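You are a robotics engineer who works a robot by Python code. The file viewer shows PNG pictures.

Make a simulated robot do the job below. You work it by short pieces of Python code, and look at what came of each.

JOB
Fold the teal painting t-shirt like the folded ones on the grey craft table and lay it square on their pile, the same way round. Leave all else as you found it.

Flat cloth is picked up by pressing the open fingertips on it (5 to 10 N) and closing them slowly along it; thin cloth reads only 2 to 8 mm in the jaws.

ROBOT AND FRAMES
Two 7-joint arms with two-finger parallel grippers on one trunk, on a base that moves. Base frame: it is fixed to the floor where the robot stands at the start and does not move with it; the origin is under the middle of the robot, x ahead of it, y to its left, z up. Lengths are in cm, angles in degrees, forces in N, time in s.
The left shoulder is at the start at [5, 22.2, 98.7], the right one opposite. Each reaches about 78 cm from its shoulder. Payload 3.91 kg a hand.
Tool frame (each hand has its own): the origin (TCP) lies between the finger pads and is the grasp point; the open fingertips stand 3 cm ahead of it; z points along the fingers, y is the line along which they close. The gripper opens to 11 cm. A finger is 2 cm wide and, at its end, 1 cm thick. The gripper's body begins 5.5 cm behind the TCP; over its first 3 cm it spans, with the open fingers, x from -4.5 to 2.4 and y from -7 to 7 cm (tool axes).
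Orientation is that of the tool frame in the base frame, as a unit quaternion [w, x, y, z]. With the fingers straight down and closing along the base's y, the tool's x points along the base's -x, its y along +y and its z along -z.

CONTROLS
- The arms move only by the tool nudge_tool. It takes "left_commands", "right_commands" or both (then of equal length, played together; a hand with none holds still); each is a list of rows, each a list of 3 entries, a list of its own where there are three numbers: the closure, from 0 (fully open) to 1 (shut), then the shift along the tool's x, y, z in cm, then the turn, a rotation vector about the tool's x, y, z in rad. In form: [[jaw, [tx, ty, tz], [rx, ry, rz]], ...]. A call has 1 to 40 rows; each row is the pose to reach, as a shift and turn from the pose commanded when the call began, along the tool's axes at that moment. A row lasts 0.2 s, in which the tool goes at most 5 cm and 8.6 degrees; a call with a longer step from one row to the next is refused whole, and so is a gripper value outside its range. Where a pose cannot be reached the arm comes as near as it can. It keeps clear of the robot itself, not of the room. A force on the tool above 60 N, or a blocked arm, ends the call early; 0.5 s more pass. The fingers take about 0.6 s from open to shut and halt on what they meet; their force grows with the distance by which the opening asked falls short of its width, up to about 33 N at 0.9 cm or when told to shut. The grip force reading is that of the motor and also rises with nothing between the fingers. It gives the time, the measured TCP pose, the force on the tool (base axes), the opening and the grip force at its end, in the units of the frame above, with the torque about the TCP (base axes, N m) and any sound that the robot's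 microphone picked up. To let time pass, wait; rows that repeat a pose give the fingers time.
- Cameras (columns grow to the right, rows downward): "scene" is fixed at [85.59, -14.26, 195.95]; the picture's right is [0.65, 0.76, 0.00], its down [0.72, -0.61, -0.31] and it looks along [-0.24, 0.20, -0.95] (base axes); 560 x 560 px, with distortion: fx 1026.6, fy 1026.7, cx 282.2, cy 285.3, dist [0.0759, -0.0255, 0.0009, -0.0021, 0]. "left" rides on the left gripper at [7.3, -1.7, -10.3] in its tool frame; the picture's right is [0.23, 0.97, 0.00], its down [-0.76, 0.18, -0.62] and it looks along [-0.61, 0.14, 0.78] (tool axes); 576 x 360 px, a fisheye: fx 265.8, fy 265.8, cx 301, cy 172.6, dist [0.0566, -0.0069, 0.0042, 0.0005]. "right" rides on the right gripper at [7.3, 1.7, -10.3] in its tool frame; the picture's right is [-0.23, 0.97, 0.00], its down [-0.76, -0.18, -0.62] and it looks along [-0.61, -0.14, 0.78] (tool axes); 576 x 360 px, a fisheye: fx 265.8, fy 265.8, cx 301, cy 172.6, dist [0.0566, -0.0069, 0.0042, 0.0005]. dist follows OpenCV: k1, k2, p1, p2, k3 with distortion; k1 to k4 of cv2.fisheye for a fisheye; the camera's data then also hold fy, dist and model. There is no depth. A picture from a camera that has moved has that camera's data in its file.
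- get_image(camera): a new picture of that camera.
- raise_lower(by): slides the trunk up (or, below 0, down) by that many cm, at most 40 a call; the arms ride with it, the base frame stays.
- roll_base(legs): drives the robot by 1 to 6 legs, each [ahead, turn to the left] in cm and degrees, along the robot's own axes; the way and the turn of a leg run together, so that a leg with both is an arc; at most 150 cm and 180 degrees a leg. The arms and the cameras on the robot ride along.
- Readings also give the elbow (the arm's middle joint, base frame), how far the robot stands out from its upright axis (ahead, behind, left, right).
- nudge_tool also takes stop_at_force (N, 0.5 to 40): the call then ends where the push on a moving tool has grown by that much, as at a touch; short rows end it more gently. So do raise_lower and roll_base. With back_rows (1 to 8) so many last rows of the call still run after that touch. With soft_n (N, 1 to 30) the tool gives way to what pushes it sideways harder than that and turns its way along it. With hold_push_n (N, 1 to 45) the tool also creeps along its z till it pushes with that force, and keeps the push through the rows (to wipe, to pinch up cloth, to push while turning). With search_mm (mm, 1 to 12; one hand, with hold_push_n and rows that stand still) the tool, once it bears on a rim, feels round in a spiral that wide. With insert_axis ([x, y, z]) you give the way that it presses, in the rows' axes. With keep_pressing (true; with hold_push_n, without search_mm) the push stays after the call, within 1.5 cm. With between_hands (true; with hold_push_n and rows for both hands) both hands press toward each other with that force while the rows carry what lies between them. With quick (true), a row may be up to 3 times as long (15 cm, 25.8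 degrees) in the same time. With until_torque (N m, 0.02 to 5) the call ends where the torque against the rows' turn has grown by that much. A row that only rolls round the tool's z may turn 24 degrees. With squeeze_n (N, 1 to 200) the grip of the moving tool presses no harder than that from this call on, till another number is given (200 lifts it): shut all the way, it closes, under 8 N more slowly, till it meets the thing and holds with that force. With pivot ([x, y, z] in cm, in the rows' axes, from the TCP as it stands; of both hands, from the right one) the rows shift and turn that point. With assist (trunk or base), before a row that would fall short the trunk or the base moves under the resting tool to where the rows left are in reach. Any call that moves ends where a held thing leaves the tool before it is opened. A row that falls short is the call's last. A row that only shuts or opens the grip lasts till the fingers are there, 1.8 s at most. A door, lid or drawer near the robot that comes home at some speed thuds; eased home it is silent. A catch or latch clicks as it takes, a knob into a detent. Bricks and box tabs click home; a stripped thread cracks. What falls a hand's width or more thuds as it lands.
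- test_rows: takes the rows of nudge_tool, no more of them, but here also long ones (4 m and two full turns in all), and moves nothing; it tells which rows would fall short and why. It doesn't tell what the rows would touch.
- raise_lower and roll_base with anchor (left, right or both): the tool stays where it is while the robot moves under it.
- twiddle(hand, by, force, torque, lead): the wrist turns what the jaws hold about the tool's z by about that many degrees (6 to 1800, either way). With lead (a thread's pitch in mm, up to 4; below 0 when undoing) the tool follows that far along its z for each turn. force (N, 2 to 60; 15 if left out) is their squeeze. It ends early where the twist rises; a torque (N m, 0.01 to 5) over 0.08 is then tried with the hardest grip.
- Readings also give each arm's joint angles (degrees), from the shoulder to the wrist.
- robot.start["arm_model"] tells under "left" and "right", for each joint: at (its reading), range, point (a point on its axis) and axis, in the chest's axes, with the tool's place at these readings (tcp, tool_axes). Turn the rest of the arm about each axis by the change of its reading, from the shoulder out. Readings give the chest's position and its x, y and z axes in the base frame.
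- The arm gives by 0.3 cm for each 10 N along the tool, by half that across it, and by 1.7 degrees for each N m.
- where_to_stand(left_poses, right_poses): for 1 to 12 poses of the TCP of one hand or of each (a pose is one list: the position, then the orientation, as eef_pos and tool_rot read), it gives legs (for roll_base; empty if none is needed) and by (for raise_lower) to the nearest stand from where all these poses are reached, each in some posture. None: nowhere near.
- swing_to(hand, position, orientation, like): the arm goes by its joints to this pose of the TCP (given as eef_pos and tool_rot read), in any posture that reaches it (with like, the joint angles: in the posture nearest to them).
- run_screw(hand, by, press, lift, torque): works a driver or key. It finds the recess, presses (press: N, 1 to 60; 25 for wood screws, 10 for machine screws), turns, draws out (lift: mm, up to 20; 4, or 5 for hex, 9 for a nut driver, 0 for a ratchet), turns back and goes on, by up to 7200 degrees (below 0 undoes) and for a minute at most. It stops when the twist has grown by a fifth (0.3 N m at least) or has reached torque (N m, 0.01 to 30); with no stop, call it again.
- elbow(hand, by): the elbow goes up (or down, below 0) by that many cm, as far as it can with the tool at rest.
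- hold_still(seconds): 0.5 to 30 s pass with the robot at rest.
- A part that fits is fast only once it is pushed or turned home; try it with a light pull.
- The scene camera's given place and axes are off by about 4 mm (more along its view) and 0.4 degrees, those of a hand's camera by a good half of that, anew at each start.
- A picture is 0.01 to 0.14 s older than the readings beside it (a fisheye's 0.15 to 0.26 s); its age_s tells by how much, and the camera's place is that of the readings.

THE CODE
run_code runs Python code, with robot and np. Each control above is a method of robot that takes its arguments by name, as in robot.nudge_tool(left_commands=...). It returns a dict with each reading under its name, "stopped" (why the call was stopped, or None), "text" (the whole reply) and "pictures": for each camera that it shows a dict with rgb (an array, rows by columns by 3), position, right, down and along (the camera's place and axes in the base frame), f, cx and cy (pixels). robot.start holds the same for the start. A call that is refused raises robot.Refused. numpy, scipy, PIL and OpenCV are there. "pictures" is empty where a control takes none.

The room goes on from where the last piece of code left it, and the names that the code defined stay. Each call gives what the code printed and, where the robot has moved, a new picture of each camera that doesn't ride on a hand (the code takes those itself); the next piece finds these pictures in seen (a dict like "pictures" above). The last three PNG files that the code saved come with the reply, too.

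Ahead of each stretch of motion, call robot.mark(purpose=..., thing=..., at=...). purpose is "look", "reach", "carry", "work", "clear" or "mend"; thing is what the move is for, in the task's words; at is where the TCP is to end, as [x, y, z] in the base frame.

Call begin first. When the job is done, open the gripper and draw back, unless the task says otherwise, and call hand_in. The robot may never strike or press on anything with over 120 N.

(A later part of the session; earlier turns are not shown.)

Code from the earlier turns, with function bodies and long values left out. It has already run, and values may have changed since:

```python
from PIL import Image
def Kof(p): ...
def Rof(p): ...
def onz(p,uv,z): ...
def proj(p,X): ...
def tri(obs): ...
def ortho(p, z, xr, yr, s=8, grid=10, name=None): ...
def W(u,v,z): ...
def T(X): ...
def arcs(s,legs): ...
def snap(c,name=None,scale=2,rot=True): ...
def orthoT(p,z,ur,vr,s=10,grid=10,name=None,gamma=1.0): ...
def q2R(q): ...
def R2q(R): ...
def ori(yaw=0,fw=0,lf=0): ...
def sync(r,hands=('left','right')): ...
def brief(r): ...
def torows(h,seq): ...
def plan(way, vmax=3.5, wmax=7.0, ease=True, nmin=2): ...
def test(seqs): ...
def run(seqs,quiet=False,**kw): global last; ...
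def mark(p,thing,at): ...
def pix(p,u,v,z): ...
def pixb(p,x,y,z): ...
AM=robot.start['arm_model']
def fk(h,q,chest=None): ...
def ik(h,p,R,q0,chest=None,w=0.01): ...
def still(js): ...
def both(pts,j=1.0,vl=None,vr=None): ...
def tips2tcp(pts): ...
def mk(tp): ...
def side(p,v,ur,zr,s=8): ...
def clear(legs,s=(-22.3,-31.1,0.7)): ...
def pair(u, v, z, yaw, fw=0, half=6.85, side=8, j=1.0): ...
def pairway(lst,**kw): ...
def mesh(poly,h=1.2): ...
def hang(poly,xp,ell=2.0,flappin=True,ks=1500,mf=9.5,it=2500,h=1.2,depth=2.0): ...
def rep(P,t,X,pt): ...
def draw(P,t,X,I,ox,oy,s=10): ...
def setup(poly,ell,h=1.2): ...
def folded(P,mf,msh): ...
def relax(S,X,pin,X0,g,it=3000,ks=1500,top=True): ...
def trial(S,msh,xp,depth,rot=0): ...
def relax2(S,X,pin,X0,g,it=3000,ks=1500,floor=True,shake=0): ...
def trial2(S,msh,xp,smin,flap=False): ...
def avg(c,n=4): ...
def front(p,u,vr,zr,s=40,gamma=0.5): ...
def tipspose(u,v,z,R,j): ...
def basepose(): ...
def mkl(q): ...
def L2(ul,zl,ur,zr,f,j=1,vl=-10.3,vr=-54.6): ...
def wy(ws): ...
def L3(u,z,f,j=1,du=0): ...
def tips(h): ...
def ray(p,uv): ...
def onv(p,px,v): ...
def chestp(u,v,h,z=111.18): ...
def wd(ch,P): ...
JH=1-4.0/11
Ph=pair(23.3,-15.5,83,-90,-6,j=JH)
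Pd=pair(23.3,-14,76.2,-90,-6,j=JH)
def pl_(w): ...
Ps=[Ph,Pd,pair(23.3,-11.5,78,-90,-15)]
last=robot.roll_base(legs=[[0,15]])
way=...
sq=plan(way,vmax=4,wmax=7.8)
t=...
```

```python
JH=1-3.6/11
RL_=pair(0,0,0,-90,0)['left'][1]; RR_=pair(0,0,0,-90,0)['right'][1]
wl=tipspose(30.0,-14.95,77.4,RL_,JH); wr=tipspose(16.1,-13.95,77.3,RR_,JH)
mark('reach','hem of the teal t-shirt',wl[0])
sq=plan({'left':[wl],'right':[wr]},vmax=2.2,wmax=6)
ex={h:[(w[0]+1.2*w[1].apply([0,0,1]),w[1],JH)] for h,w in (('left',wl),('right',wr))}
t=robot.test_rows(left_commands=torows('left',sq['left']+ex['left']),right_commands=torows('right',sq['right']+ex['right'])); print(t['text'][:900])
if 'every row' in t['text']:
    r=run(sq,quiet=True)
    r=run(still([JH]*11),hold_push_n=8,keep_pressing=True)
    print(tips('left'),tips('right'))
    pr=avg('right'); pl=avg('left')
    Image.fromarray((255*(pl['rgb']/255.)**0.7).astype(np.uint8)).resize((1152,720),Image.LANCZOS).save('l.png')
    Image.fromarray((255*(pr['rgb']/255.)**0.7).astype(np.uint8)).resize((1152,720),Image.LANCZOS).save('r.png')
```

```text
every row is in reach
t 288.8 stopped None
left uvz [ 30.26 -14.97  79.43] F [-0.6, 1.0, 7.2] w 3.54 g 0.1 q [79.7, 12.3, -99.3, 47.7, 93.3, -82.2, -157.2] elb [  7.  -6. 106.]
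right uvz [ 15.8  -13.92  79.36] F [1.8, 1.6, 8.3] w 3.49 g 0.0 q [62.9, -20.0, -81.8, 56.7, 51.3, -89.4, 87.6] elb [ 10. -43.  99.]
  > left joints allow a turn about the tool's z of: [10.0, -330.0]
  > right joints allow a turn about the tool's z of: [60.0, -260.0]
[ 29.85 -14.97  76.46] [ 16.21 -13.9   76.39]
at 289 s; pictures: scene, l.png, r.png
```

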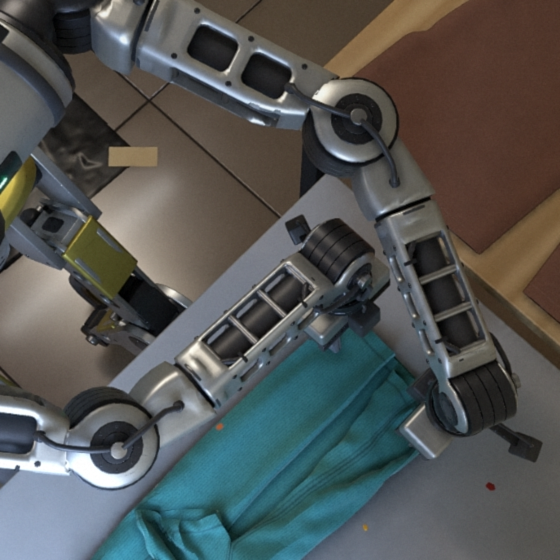

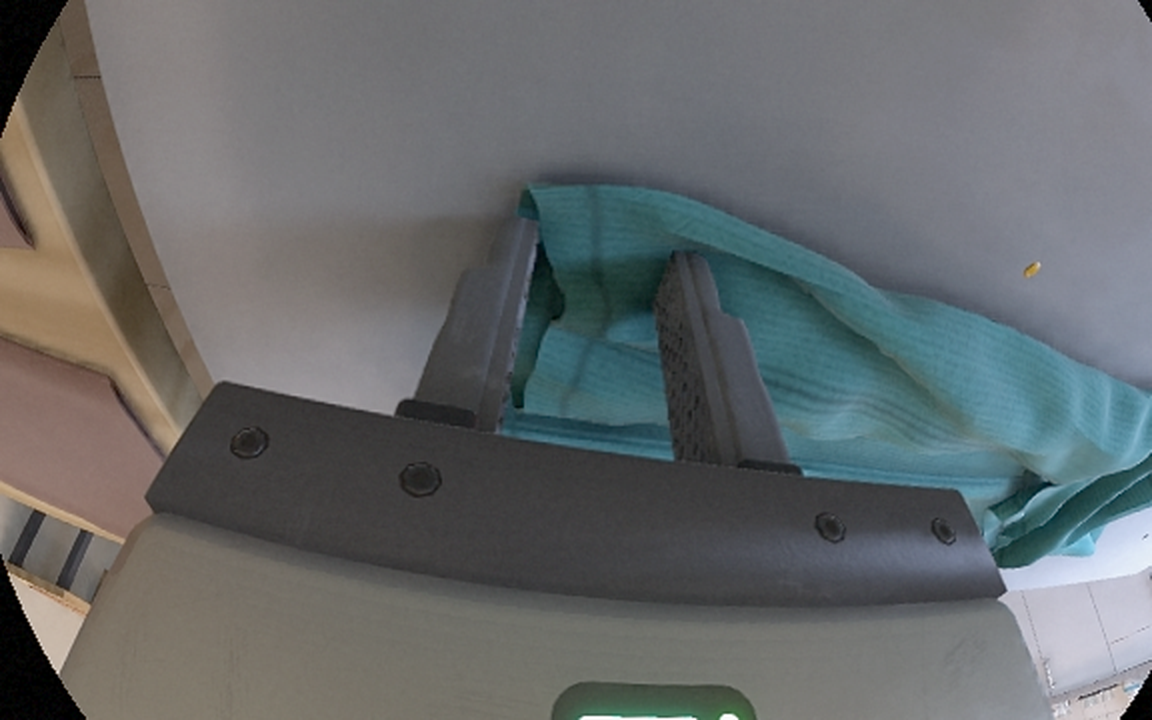

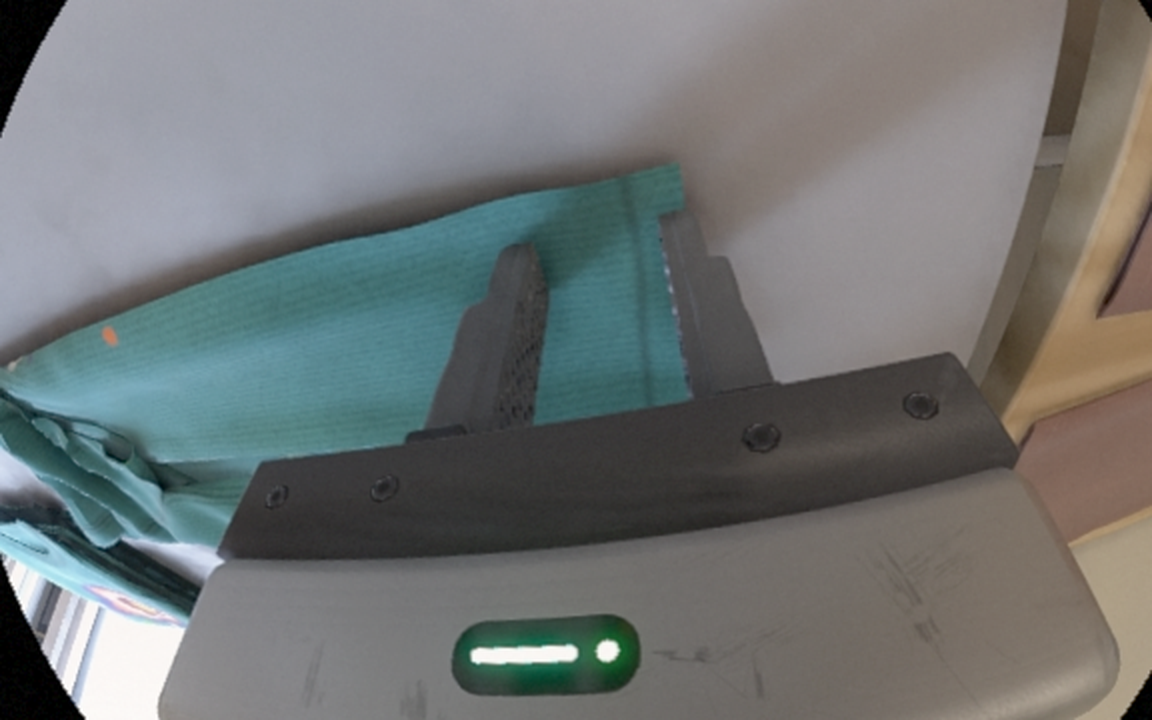

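```python
mark('work','hem of the teal t-shirt (pinch and lift)',W(30,-13,82))
r=run(still([0.73,0.79,0.85,1,1,1,1]),hold_push_n=8)
sq=plan({'left':[tipspose(29.9,-14.6,78.3,pair(0,0,0,-90,-4)['left'][1],1),tipspose(29.9,-13.2,80.3,pair(0,0,0,-90,-14)['left'][1],1)],
         'right':[tipspose(16.1,-13.7,78.3,pair(0,0,0,-90,-4)['right'][1],1),tipspose(16.0,-12.6,80.3,pair(0,0,0,-90,-14)['right'][1],1)]},vmax=1.3,wmax=5)
t=robot.test_rows(left_commands=torows('left',sq['left']),right_commands=torows('right',sq['right'])); print(t['text'][:900])
if 'every row' in t['text']:
    r=run(sq); sync(r)
    print(tips('left'),tips('right'))
pr=avg('right'); pl=avg('left')
Image.fromarray((255*(pl['rgb']/255.)**0.7).astype(np.uint8)).resize((1152,720),Image.LANCZOS).save('l.png')
Image.fromarray((255*(pr['rgb']/255.)**0.7).astype(np.uint8)).resize((1152,720),Image.LANCZOS).save('r.png')
```

```text
t 295.8 stopped None
left uvz [ 30.26 -14.93  79.42] F [0.7, 0.9, 7.7] w 0.83 g 5.7 q [79.6, 12.6, -99.0, 48.0, 93.2, -82.0, -157.2] elb [  7.  -6. 106.]
right uvz [ 15.81 -13.83  79.37] F [2.2, 0.0, 9.0] w 0.32 g 19.6 q [62.9, -20.6, -81.6, 55.9, 51.1, -89.6, 87.2] elb [ 10. -43.  99.]
  > left joints allow a turn about the tool's z of: [10.0, -330.0]
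  > right joints allow a turn about the tool's z of: [60.0, -260.0]
every row is in reach
t 297.5 stopped None
left uvz [ 30.36 -13.85  82.74] F [-0.6, 1.5, -0.2] w 0.8 g 4.9 q [84.6, 9.4, -103.7, 50.3, 86.8, -89.5, -150.0] elb [  8.  -7. 108.]
right uvz [ 15.66 -13.44  82.76] F [1.6, -1.9, -2.8] w 0.27 g 33.0 q [61.3, -11.5, -76.9, 73.5, 48.8, -85.0, 93.3] elb [ 12. -47.  98.]
  > left joints allow a turn about the tool's z of: [20.0, -320.0]
  > right joints allow a turn about the tool's z of: [90.0, -270.0]
[ 29.93 -13.13  79.86] [ 16.08 -12.74  79.87]
at 298 s; pictures: scene, l.png, r.png
```

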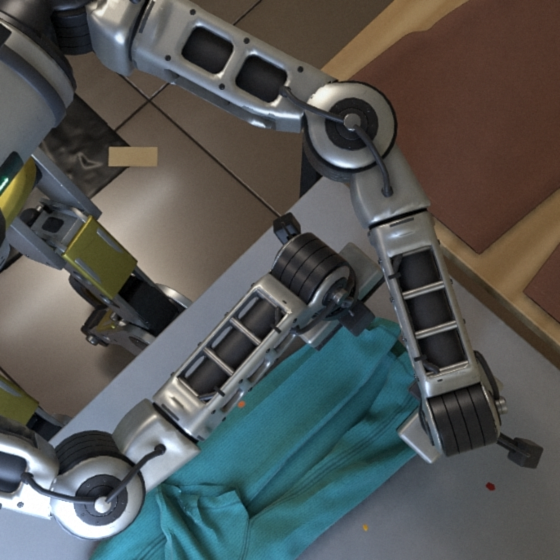

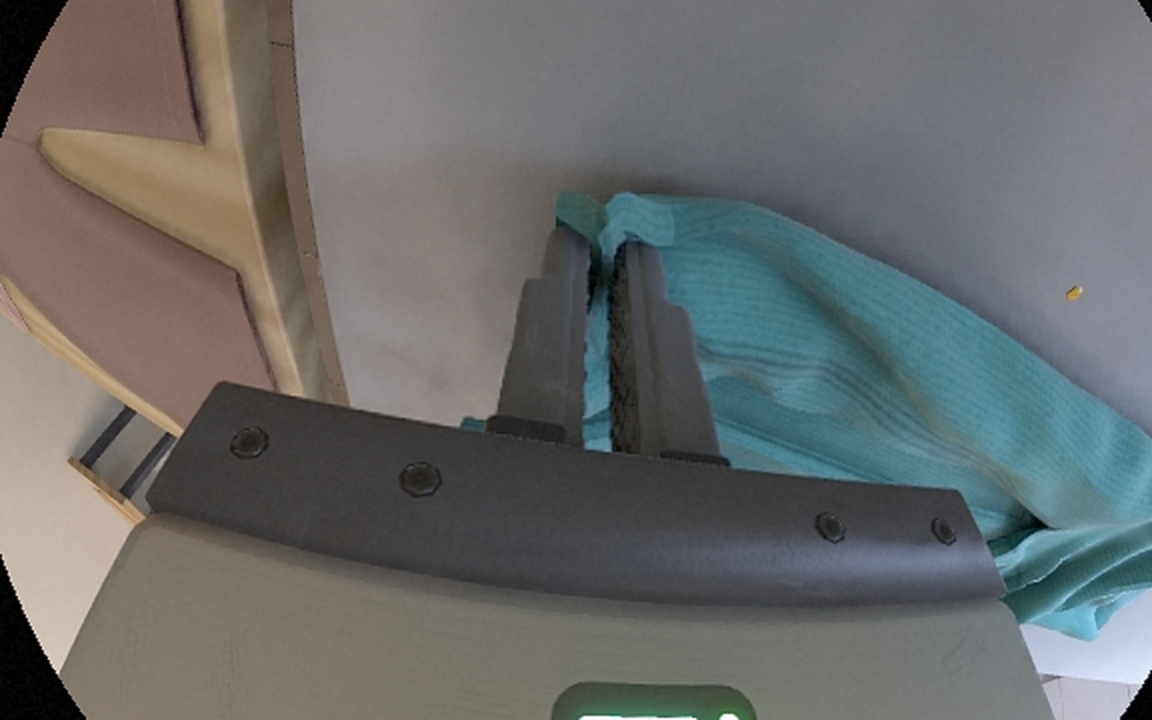

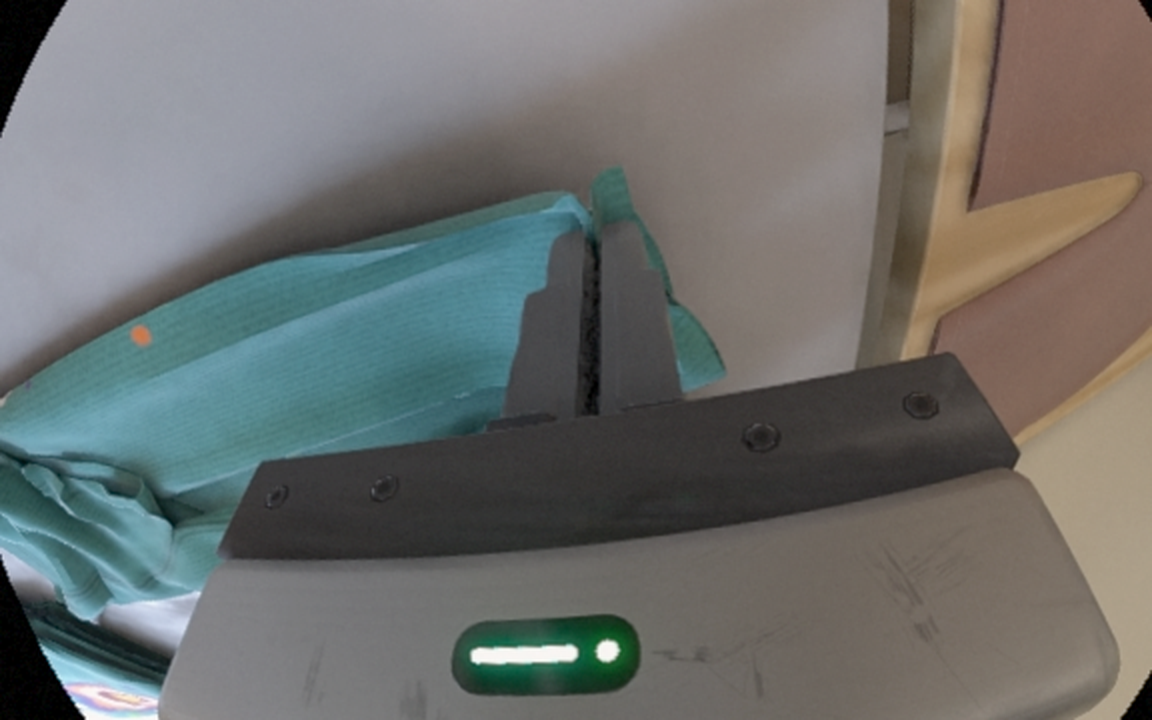

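```python
def chk(b,Pd_,z=111.18):
    ch=chestp(*b,z); row=[]
    for nm,P in Pd_.items():
        for h in ('left','right'):
            q0=np.array(last[h+'_joint angles'])
            best=min((ik(h,P[h][0],P[h][1],q0+d,ch) for d in ([0]*7,[0,20,0,30,0,0,-40],[0,20,0,30,0,0,40])),key=lambda s:s[1])
            row.append('%s %s %.2f q2=%d q4=%d q6=%d q7=%d'%(nm,h[0],best[1],best[0][1],best[0][3],best[0][5],best[0][6]))
    print(b); print('  '+'\n  '.join(row))
A={'apex-30':pair(22.6,-30,93,-90,-15),'apex-33':pair(22.6,-33,92,-90,-20)}
chk((-20.5,-39.4,12.9),A)
B=dict(A); B.update({'lay-10':pair(22.6,-50,78.5,-90,-10),'lay-25':pair(22.6,-49.5,78.5,-90,-25),'pinch':pair(22.6,-53,76.8,-90,0)})
chk((-20.5,-39.4,-22),B); chk((-20.5,-39.4,-28),B)
print(clear([[0,-41]],basepose()))
```

```text
(-20.5, -39.4, 12.9)
  apex-30 l 0.02 q2=-13 q4=39 q6=-105 q7=-140
  apex-30 r 0.01 q2=20 q4=117 q6=-98 q7=104
  apex-33 l 0.44 q2=-22 q4=29 q6=-107 q7=-141
  apex-33 r 0.02 q2=30 q4=125 q6=-92 q7=102
(-20.5, -39.4, -22)
  apex-30 l 0.01 q2=47 q4=94 q6=-105 q7=-110
  apex-30 r 0.01 q2=-19 q4=86 q6=-97 q7=75
  apex-33 l 0.01 q2=38 q4=88 q6=-107 q7=-107
  apex-33 r 0.01 q2=-10 q4=94 q6=-93 q7=74
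  lay-10 l 0.02 q2=10 q4=58 q6=-88 q7=-110
  lay-10 r 0.00 q2=16 q4=103 q6=-88 q7=58
  lay-25 l 0.01 q2=-2 q4=37 q6=-100 q7=-114
  lay-25 r 0.01 q2=22 q4=104 q6=-77 q7=50
  pinch l 0.02 q2=12 q4=58 q6=-79 q7=-111
  pinch r 0.00 q2=15 q4=101 q6=-93 q7=58
(-20.5, -39.4, -28)
  apex-30 l 0.01 q2=57 q4=100 q6=-106 q7=-107
  apex-30 r 0.06 q2=-22 q4=81 q6=-87 q7=74
  apex-33 l 0.01 q2=48 q4=95 q6=-107 q7=-104
  apex-33 r 0.01 q2=-16 q4=89 q6=-92 q7=70
  lay-10 l 0.01 q2=21 q4=67 q6=-87 q7=-104
  lay-10 r 0.00 q2=9 q4=97 q6=-88 q7=54
  lay-25 l 0.02 q2=9 q4=51 q6=-99 q7=-107
  lay-25 r 0.01 q2=14 q4=98 q6=-78 q7=46
  pinch l 0.01 q2=22 q4=68 q6=-78 q7=-106
  pinch r 0.00 q2=8 q4=96 q6=-92 q7=54
(array([10.1,  6.3, 21.2]), array([-20.5, -39.4, -28.1]))
at 298 s; pictures: none, as the robot has not moved
```

```python
mark('work','hem half of the teal t-shirt (fold over)',pair(23,-30,93,-90,-15)['left'][0])
sq=plan(pairway([(23,-15.5,84.5,-90,-14),(23,-21.5,90,-90,-14),(23,-29.5,93,-90,-15)],half=6.9),vmax=2.4,wmax=5)
t=robot.test_rows(left_commands=torows('left',sq['left']),right_commands=torows('right',sq['right'])); print(t['text'][:900])
if 'every row' in t['text']:
    r=run(sq)
    pr=avg('right'); pl=avg('left')
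    Image.fromarray((255*(pl['rgb']/255.)**0.7).astype(np.uint8)).resize((1152,720),Image.LANCZOS).save('l.png')
    Image.fromarray((255*(pr['rgb']/255.)**0.7).astype(np.uint8)).resize((1152,720),Image.LANCZOS).save('r.png')
```

```text
every row is in reach
t 300.4 stopped None
left uvz [ 30.1  -30.35  95.87] F [0.0, 1.2, -0.7] w 0.8 g 4.7 q [96.6, -12.9, -97.8, 39.4, 94.5, -104.5, -141.0] elb [  9. -19. 114.]
right uvz [ 15.67 -30.31  95.8 ] F [0.5, 2.0, -1.6] w 0.27 g 32.9 q [72.3, 19.0, -66.6, 116.1, 70.1, -99.9, 102.6] elb [ 18. -61. 103.]
  > left joints allow a turn about the tool's z of: [30.0, -310.0]
  > right joints allow a turn about the tool's z of: [70.0, -280.0]
at 301 s; pictures: scene, l.png, r.png
```

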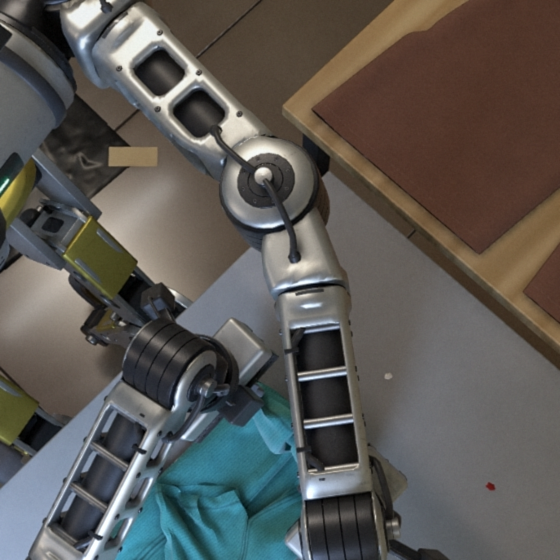

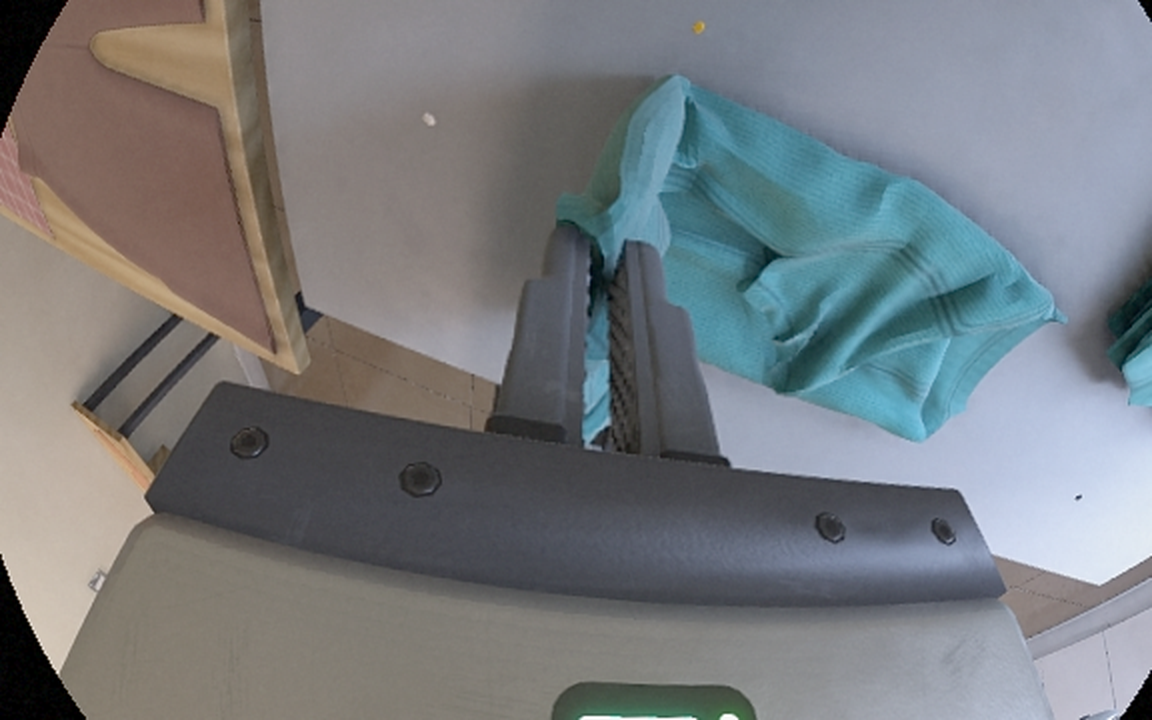

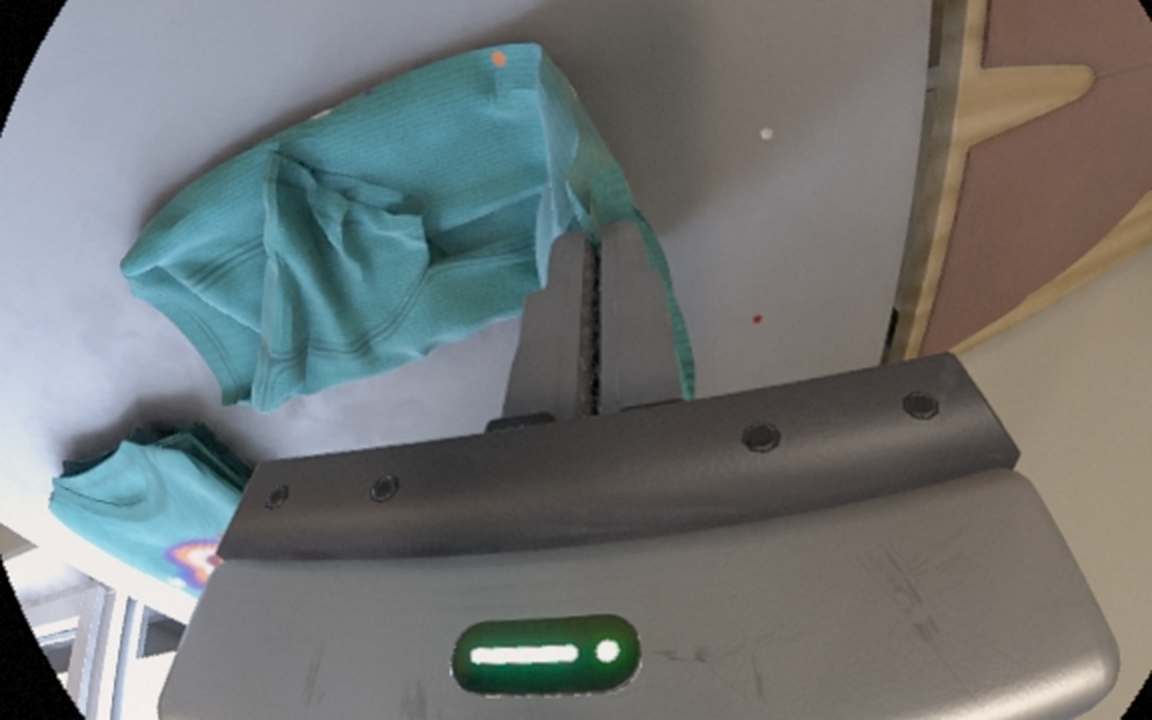

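```python
last=robot.roll_base(legs=[[0,-35]],anchor='both'); sync(last); brief(last); print(basepose())
print(tips('left'),tips('right'))
pr=avg('right'); pl=avg('left')
a=orthoT(pr,76.8,(8,38),(-66,-22),s=22,grid=2,gamma=0.85); b=orthoT(pl,76.8,(8,38),(-66,-22),s=22,grid=2,gamma=0.8)
a.save('or.png'); b.save('ol.png')
```

```text
t 306.3 stopped None
left uvz [ 30.26 -30.6   95.86] F [1.6, 0.7, 2.5] w 0.8 g 4.5 q [99.9, 48.1, -98.3, 93.9, 98.1, -105.2, -111.8] elb [ 20. -10. 114.]
right uvz [ 15.76 -30.46  95.78] F [2.7, 0.5, -1.1] w 0.27 g 33.4 q [76.7, -18.7, -73.9, 84.6, 70.4, -92.2, 76.9] elb [  5. -62. 105.]
(np.float64(-20.520341149497774), np.float64(-39.35652041413505), np.float64(-22.43875855842764))
[ 29.86 -29.84  92.98] [ 16.18 -29.69  92.91]
at 307 s; pictures: scene, or.png, ol.png
```

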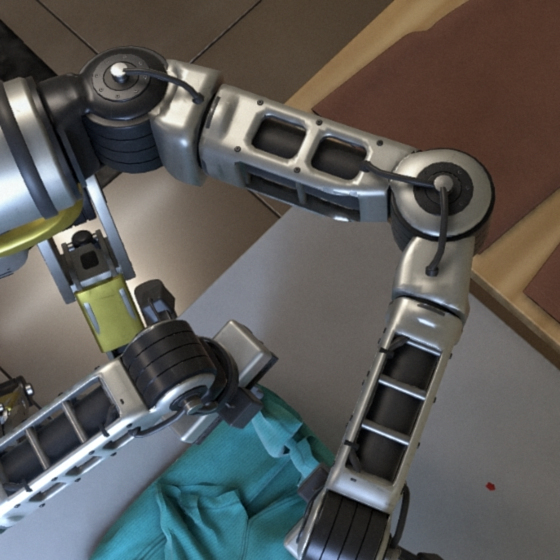

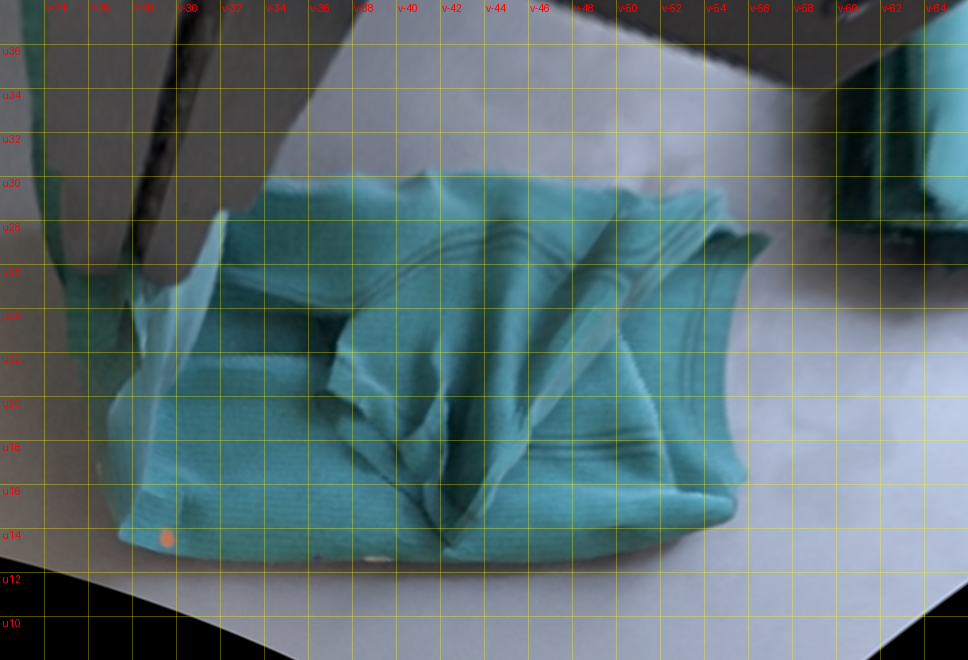

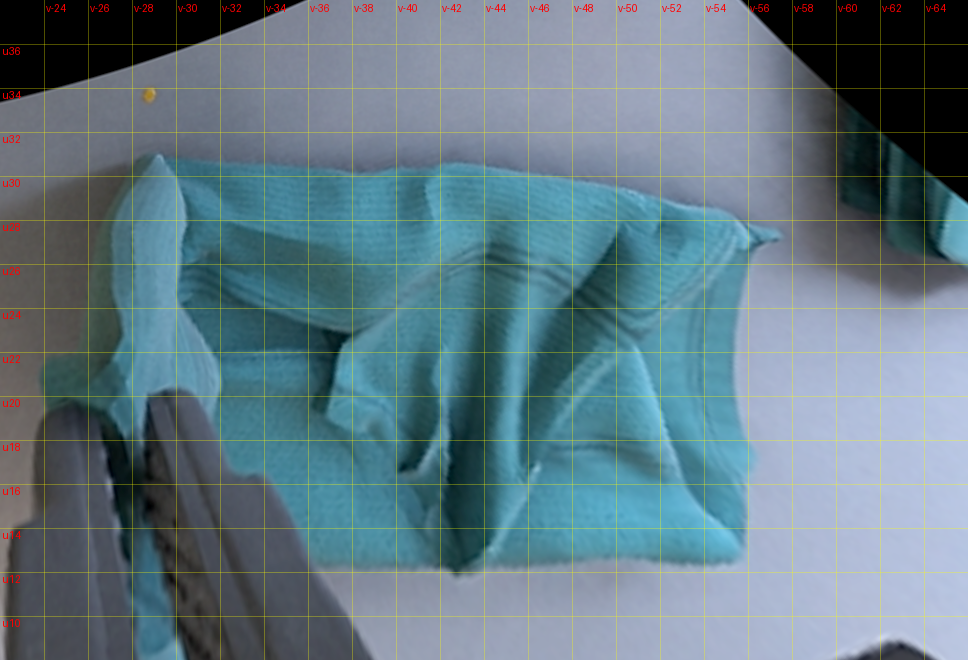

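```python
mark('work','hem half of the teal t-shirt (fold over)',pair(21.7,-51,79.3,-90,-25)['left'][0])
sq=plan(pairway([(22.4,-36.5,92,-90,-18),(21.9,-44.5,86.3,-90,-22),(21.7,-50.6,79.8,-90,-25)],half=6.9),vmax=2.2,wmax=5)
t=robot.test_rows(left_commands=torows('left',sq['left']),right_commands=torows('right',sq['right'])); print(t['text'][:900])
if 'every row' in t['text']:
    r=run(sq)
    print(tips('left'),tips('right'))
    pr=avg('right'); pl=avg('left')
    Image.fromarray((255*(pl['rgb']/255.)**0.8).astype(np.uint8)).resize((1152,720),Image.LANCZOS).save('l.png')
    Image.fromarray((255*(pr['rgb']/255.)**0.8).astype(np.uint8)).resize((1152,720),Image.LANCZOS).save('r.png')
    ps=avg('scene'); orthoT(ps,77.3,(4,40),(-54,-20),s=24,grid=2,name='o.png')
```

```text
every row is in reach
t 310.0 stopped None
left uvz [ 28.96 -51.83  82.51] F [-0.9, -0.2, 2.5] w 0.78 g 4.3 q [83.2, -3.4, -107.0, 40.0, 95.7, -100.1, -112.4] elb [ 18. -35. 107.]
right uvz [ 14.37 -51.91  82.51] F [3.4, 4.3, -1.0] w 0.27 g 32.4 q [54.4, 26.0, -71.7, 107.3, 68.9, -75.0, 52.3] elb [ -8. -81.  96.]
  > left joints allow a turn about the tool's z of: [60.0, -280.0]
  > right joints allow a turn about the tool's z of: [150.0, -230.0]
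[ 28.54 -50.58  79.82] [ 14.8  -50.65  79.82]
at 310 s; pictures: scene, l.png, r.png, o.png
```

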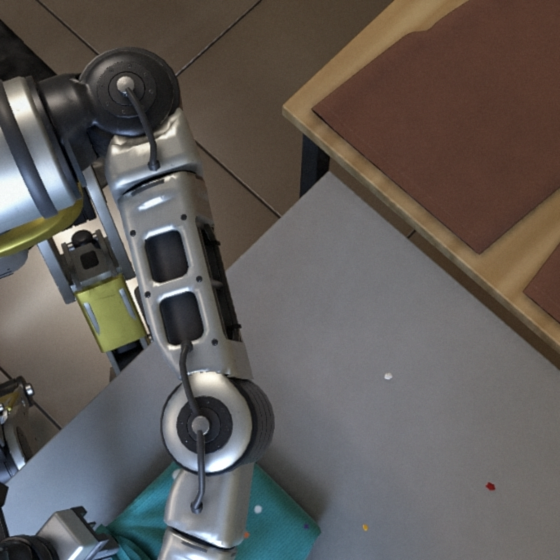

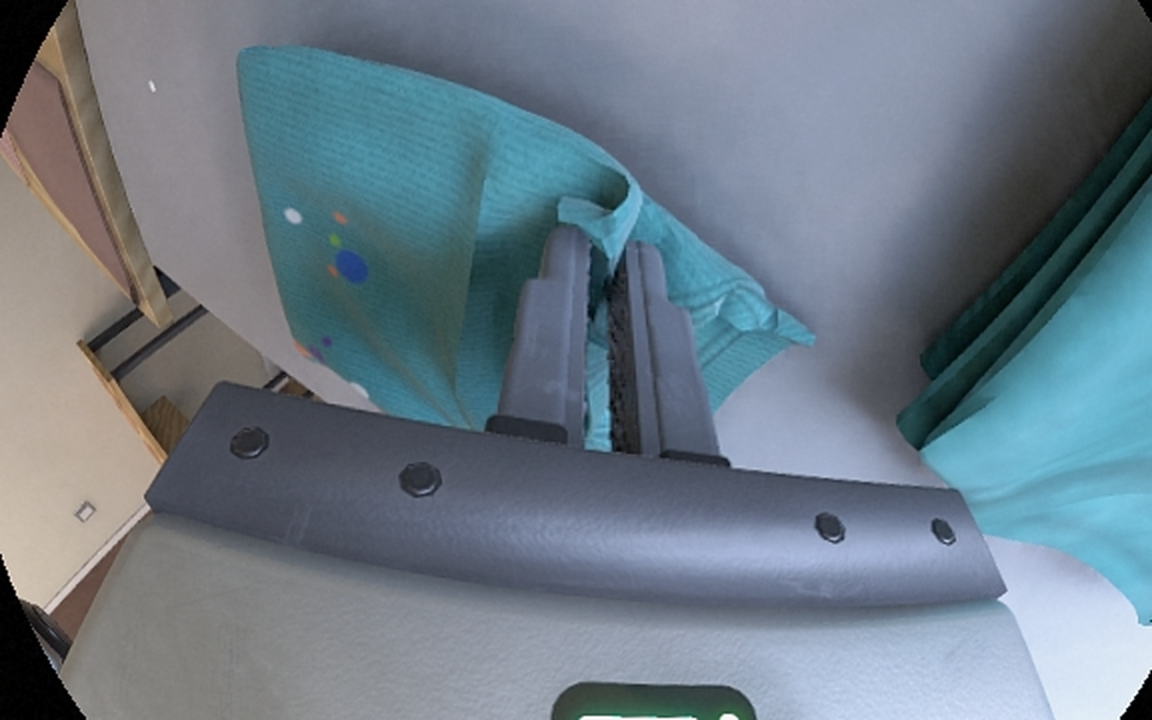

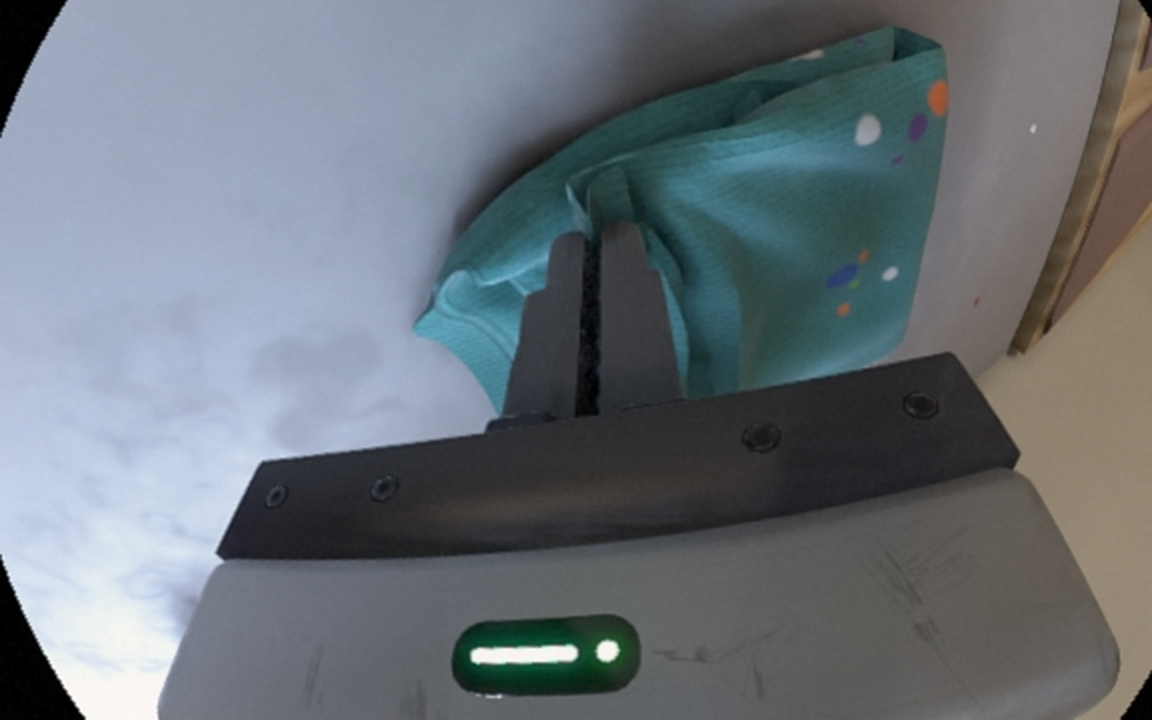

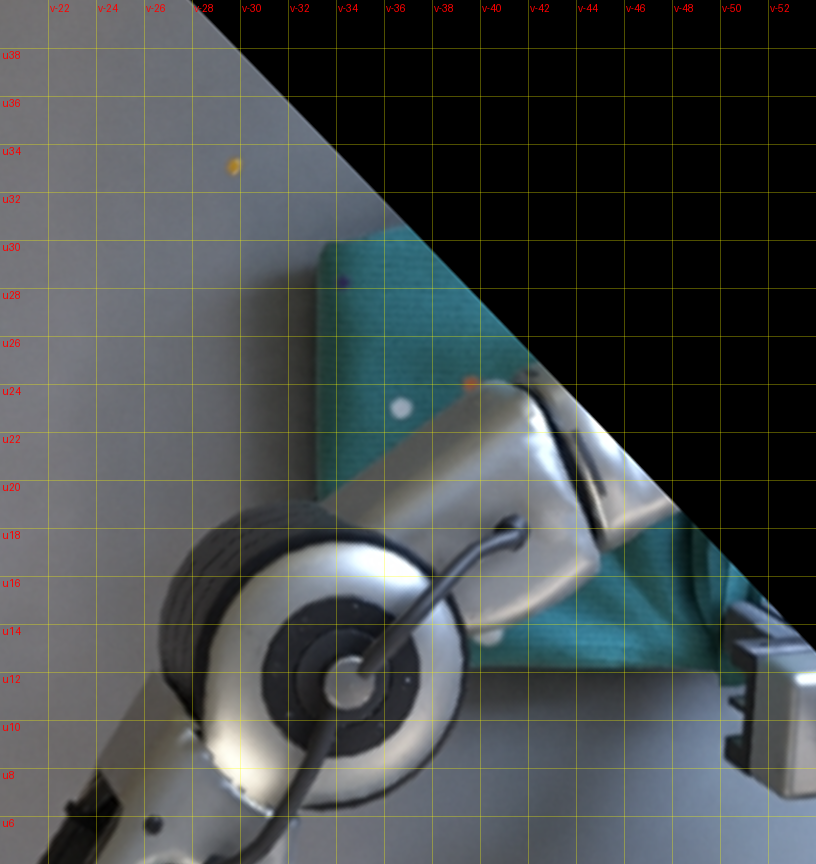

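```python
a=orthoT(pr,76.6,(6,38),(-66,-26),s=24,grid=2,gamma=0.85); b=orthoT(pl,76.6,(6,38),(-66,-26),s=24,grid=2,gamma=0.8)
a.save('or.png'); b.save('ol.png')
for nm,a_,b_ in [('white spot',(293,215),(890,273)),('blue',(351,266),(843,276)),('orange',(339,218),(844,310))]:
    X,e=tri([(pl,(a_[0]/2,a_[1]/2)),(pr,(b_[0]/2,b_[1]/2))]); print(nm,T(X).round(1),e)
```

```text
white spot [ 23.5 -36.2  79.6] [0.35, 0.35]
blue [ 22.  -39.5  79.3] [0.3, 0.3]
orange [ 24.4 -39.1  79.3] [0.33, 0.33]
at 310 s; pictures: or.png, ol.png
```

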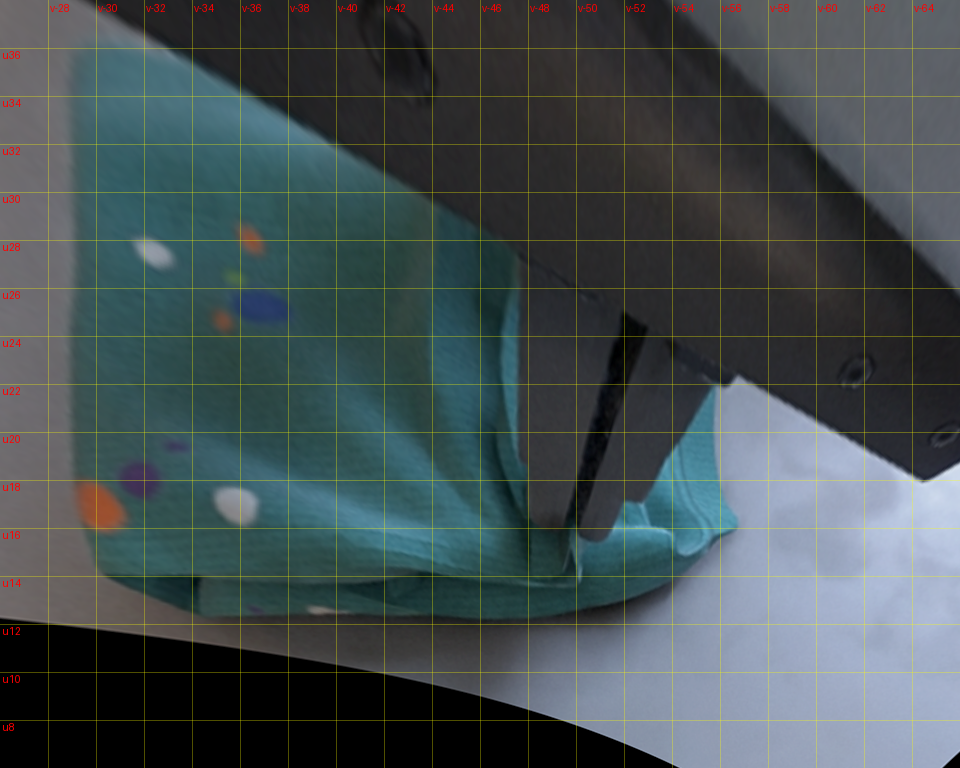

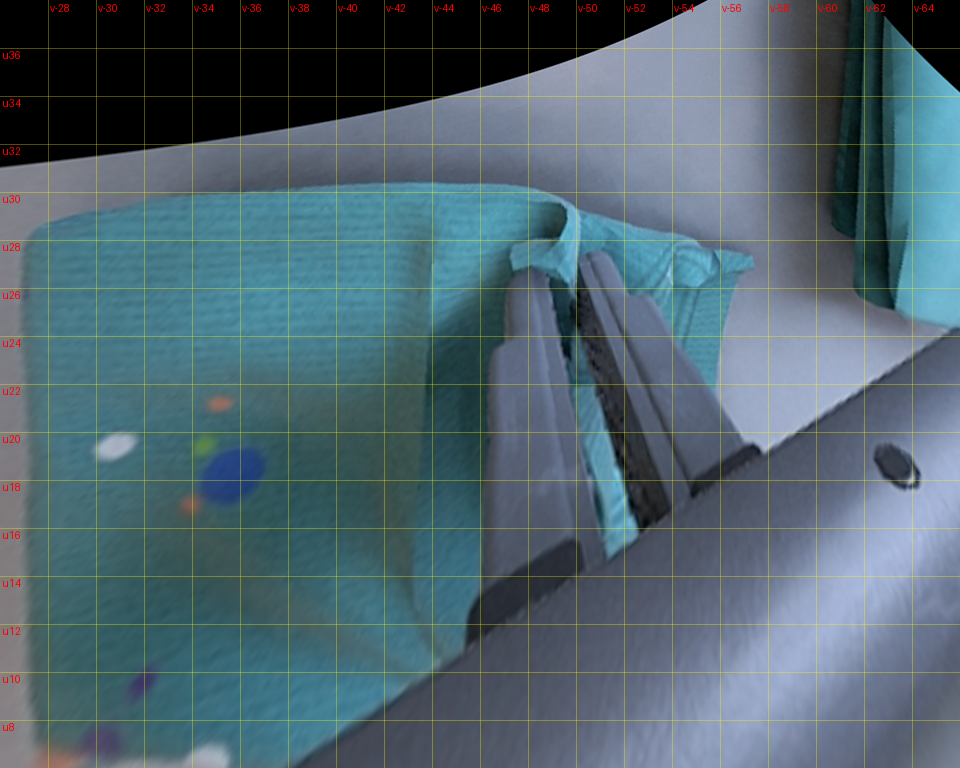

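```python
mark('clear','hem of the teal t-shirt (let go, wipe flat)',pair(21.7,-55,83,-90,-4)['left'][0])
sq=plan(pairway([(21.7,-51.2,78.9,-90,-25)],half=6.9),vmax=0.8,wmax=5)
J=0.76
s0={h:[(sq[h][-1][0],sq[h][-1][1],J)] for h in sq}
r=run({h:sq[h]+s0[h] for h in sq},quiet=True)
sq=plan(pairway([(21.7,-53.2,78.7,-90,-16),(21.7,-56.3,78.6,-90,-8),(21.7,-56.6,80.5,-90,-6),(21.7,-54.5,85,-90,-4)],half=6.9,j=J),vmax=1.4,wmax=5)
t=robot.test_rows(left_commands=torows('left',sq['left']),right_commands=torows('right',sq['right'])); print(t['text'][:900])
if 'every row' in t['text']:
    r=run(sq)
    print(tips('left'),tips('right'))
pr=avg('right'); pl=avg('left')
Image.fromarray((255*(pl['rgb']/255.)**0.8).astype(np.uint8)).resize((1152,720),Image.LANCZOS).save('l.png')
Image.fromarray((255*(pr['rgb']/255.)**0.8).astype(np.uint8)).resize((1152,720),Image.LANCZOS).save('r.png')
```

```text
every row is in reach
t 318.7 stopped None
left uvz [ 28.98 -54.7   88.  ] F [0.9, 1.3, -0.2] w 2.6 g 0.1 q [88.7, 9.3, -97.4, 59.4, 99.2, -89.2, -107.5] elb [ 21. -29. 110.]
right uvz [ 14.36 -54.66  87.95] F [2.7, 0.6, -0.6] w 2.69 g 0.0 q [67.7, 20.6, -74.9, 109.8, 67.4, -95.8, 61.5] elb [ -3. -80. 101.]
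  > left joints allow a turn about the tool's z of: [60.0, -290.0]
  > right joints allow a turn about the tool's z of: [120.0, -240.0]
[ 28.56 -54.48  85.04] [ 14.76 -54.44  84.98]
at 319 s; pictures: scene, l.png, r.png
```

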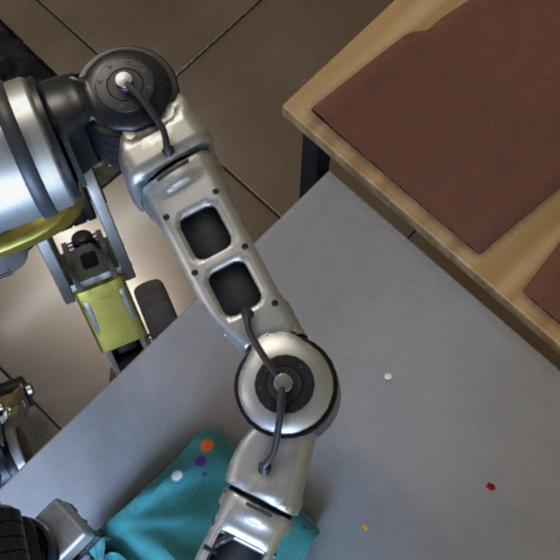

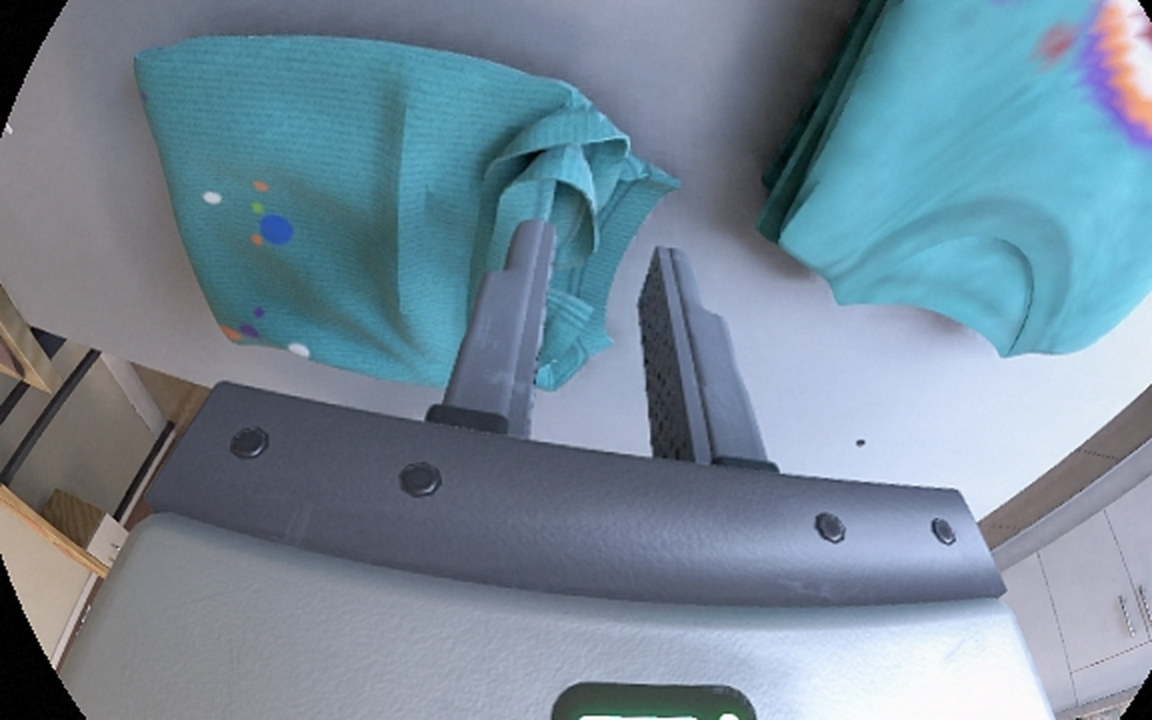

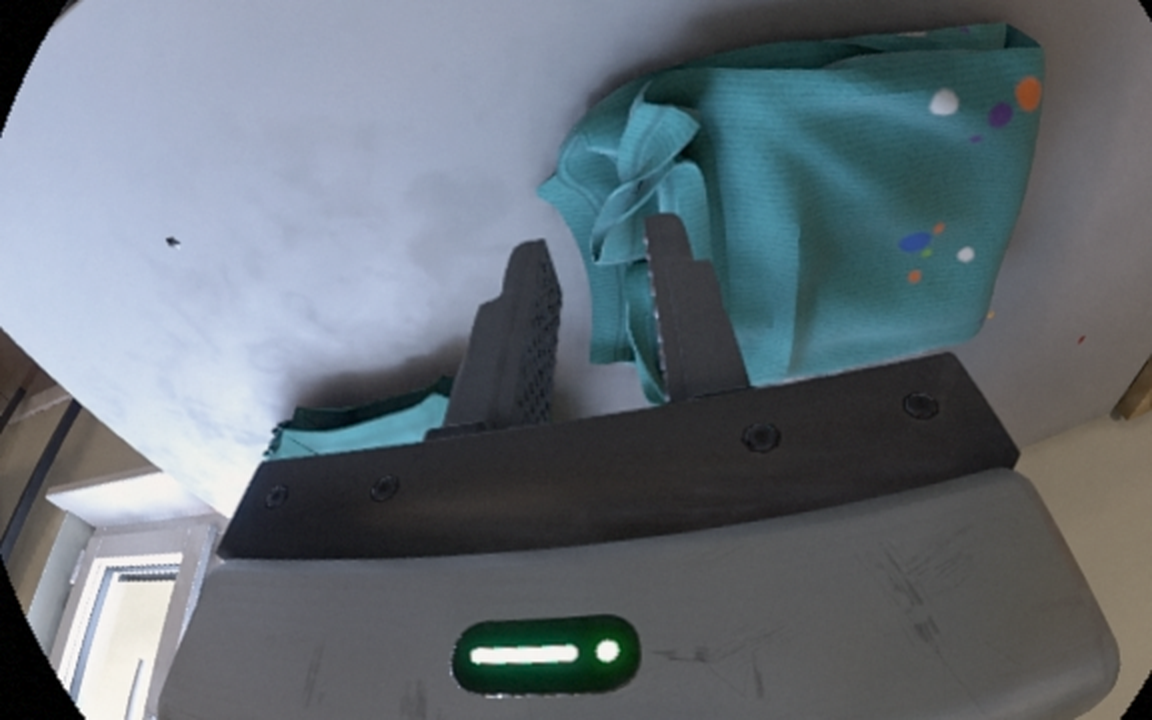

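```python
pr=avg('right',6); pl=avg('left',6)
Image.fromarray((255*(pl['rgb']/255.)**1.1).astype(np.uint8)).crop((180,20,360,210)).resize((1080,1140),Image.LANCZOS).save('l.png')
Image.fromarray((255*(pr['rgb']/255.)**0.9).astype(np.uint8)).crop((250,10,430,210)).resize((1080,1200),Image.LANCZOS).save('r.png')
a=orthoT(pr,78.5,(8,36),(-62,-28),s=20,grid=2,gamma=0.85); b=orthoT(pl,78.5,(8,36),(-62,-28),s=20,grid=2,gamma=0.9)
Image.fromarray(np.hstack([np.array(b),np.array(a)])).save('o.png')
```

```text
at 319 s; pictures: l.png, r.png, o.png
```

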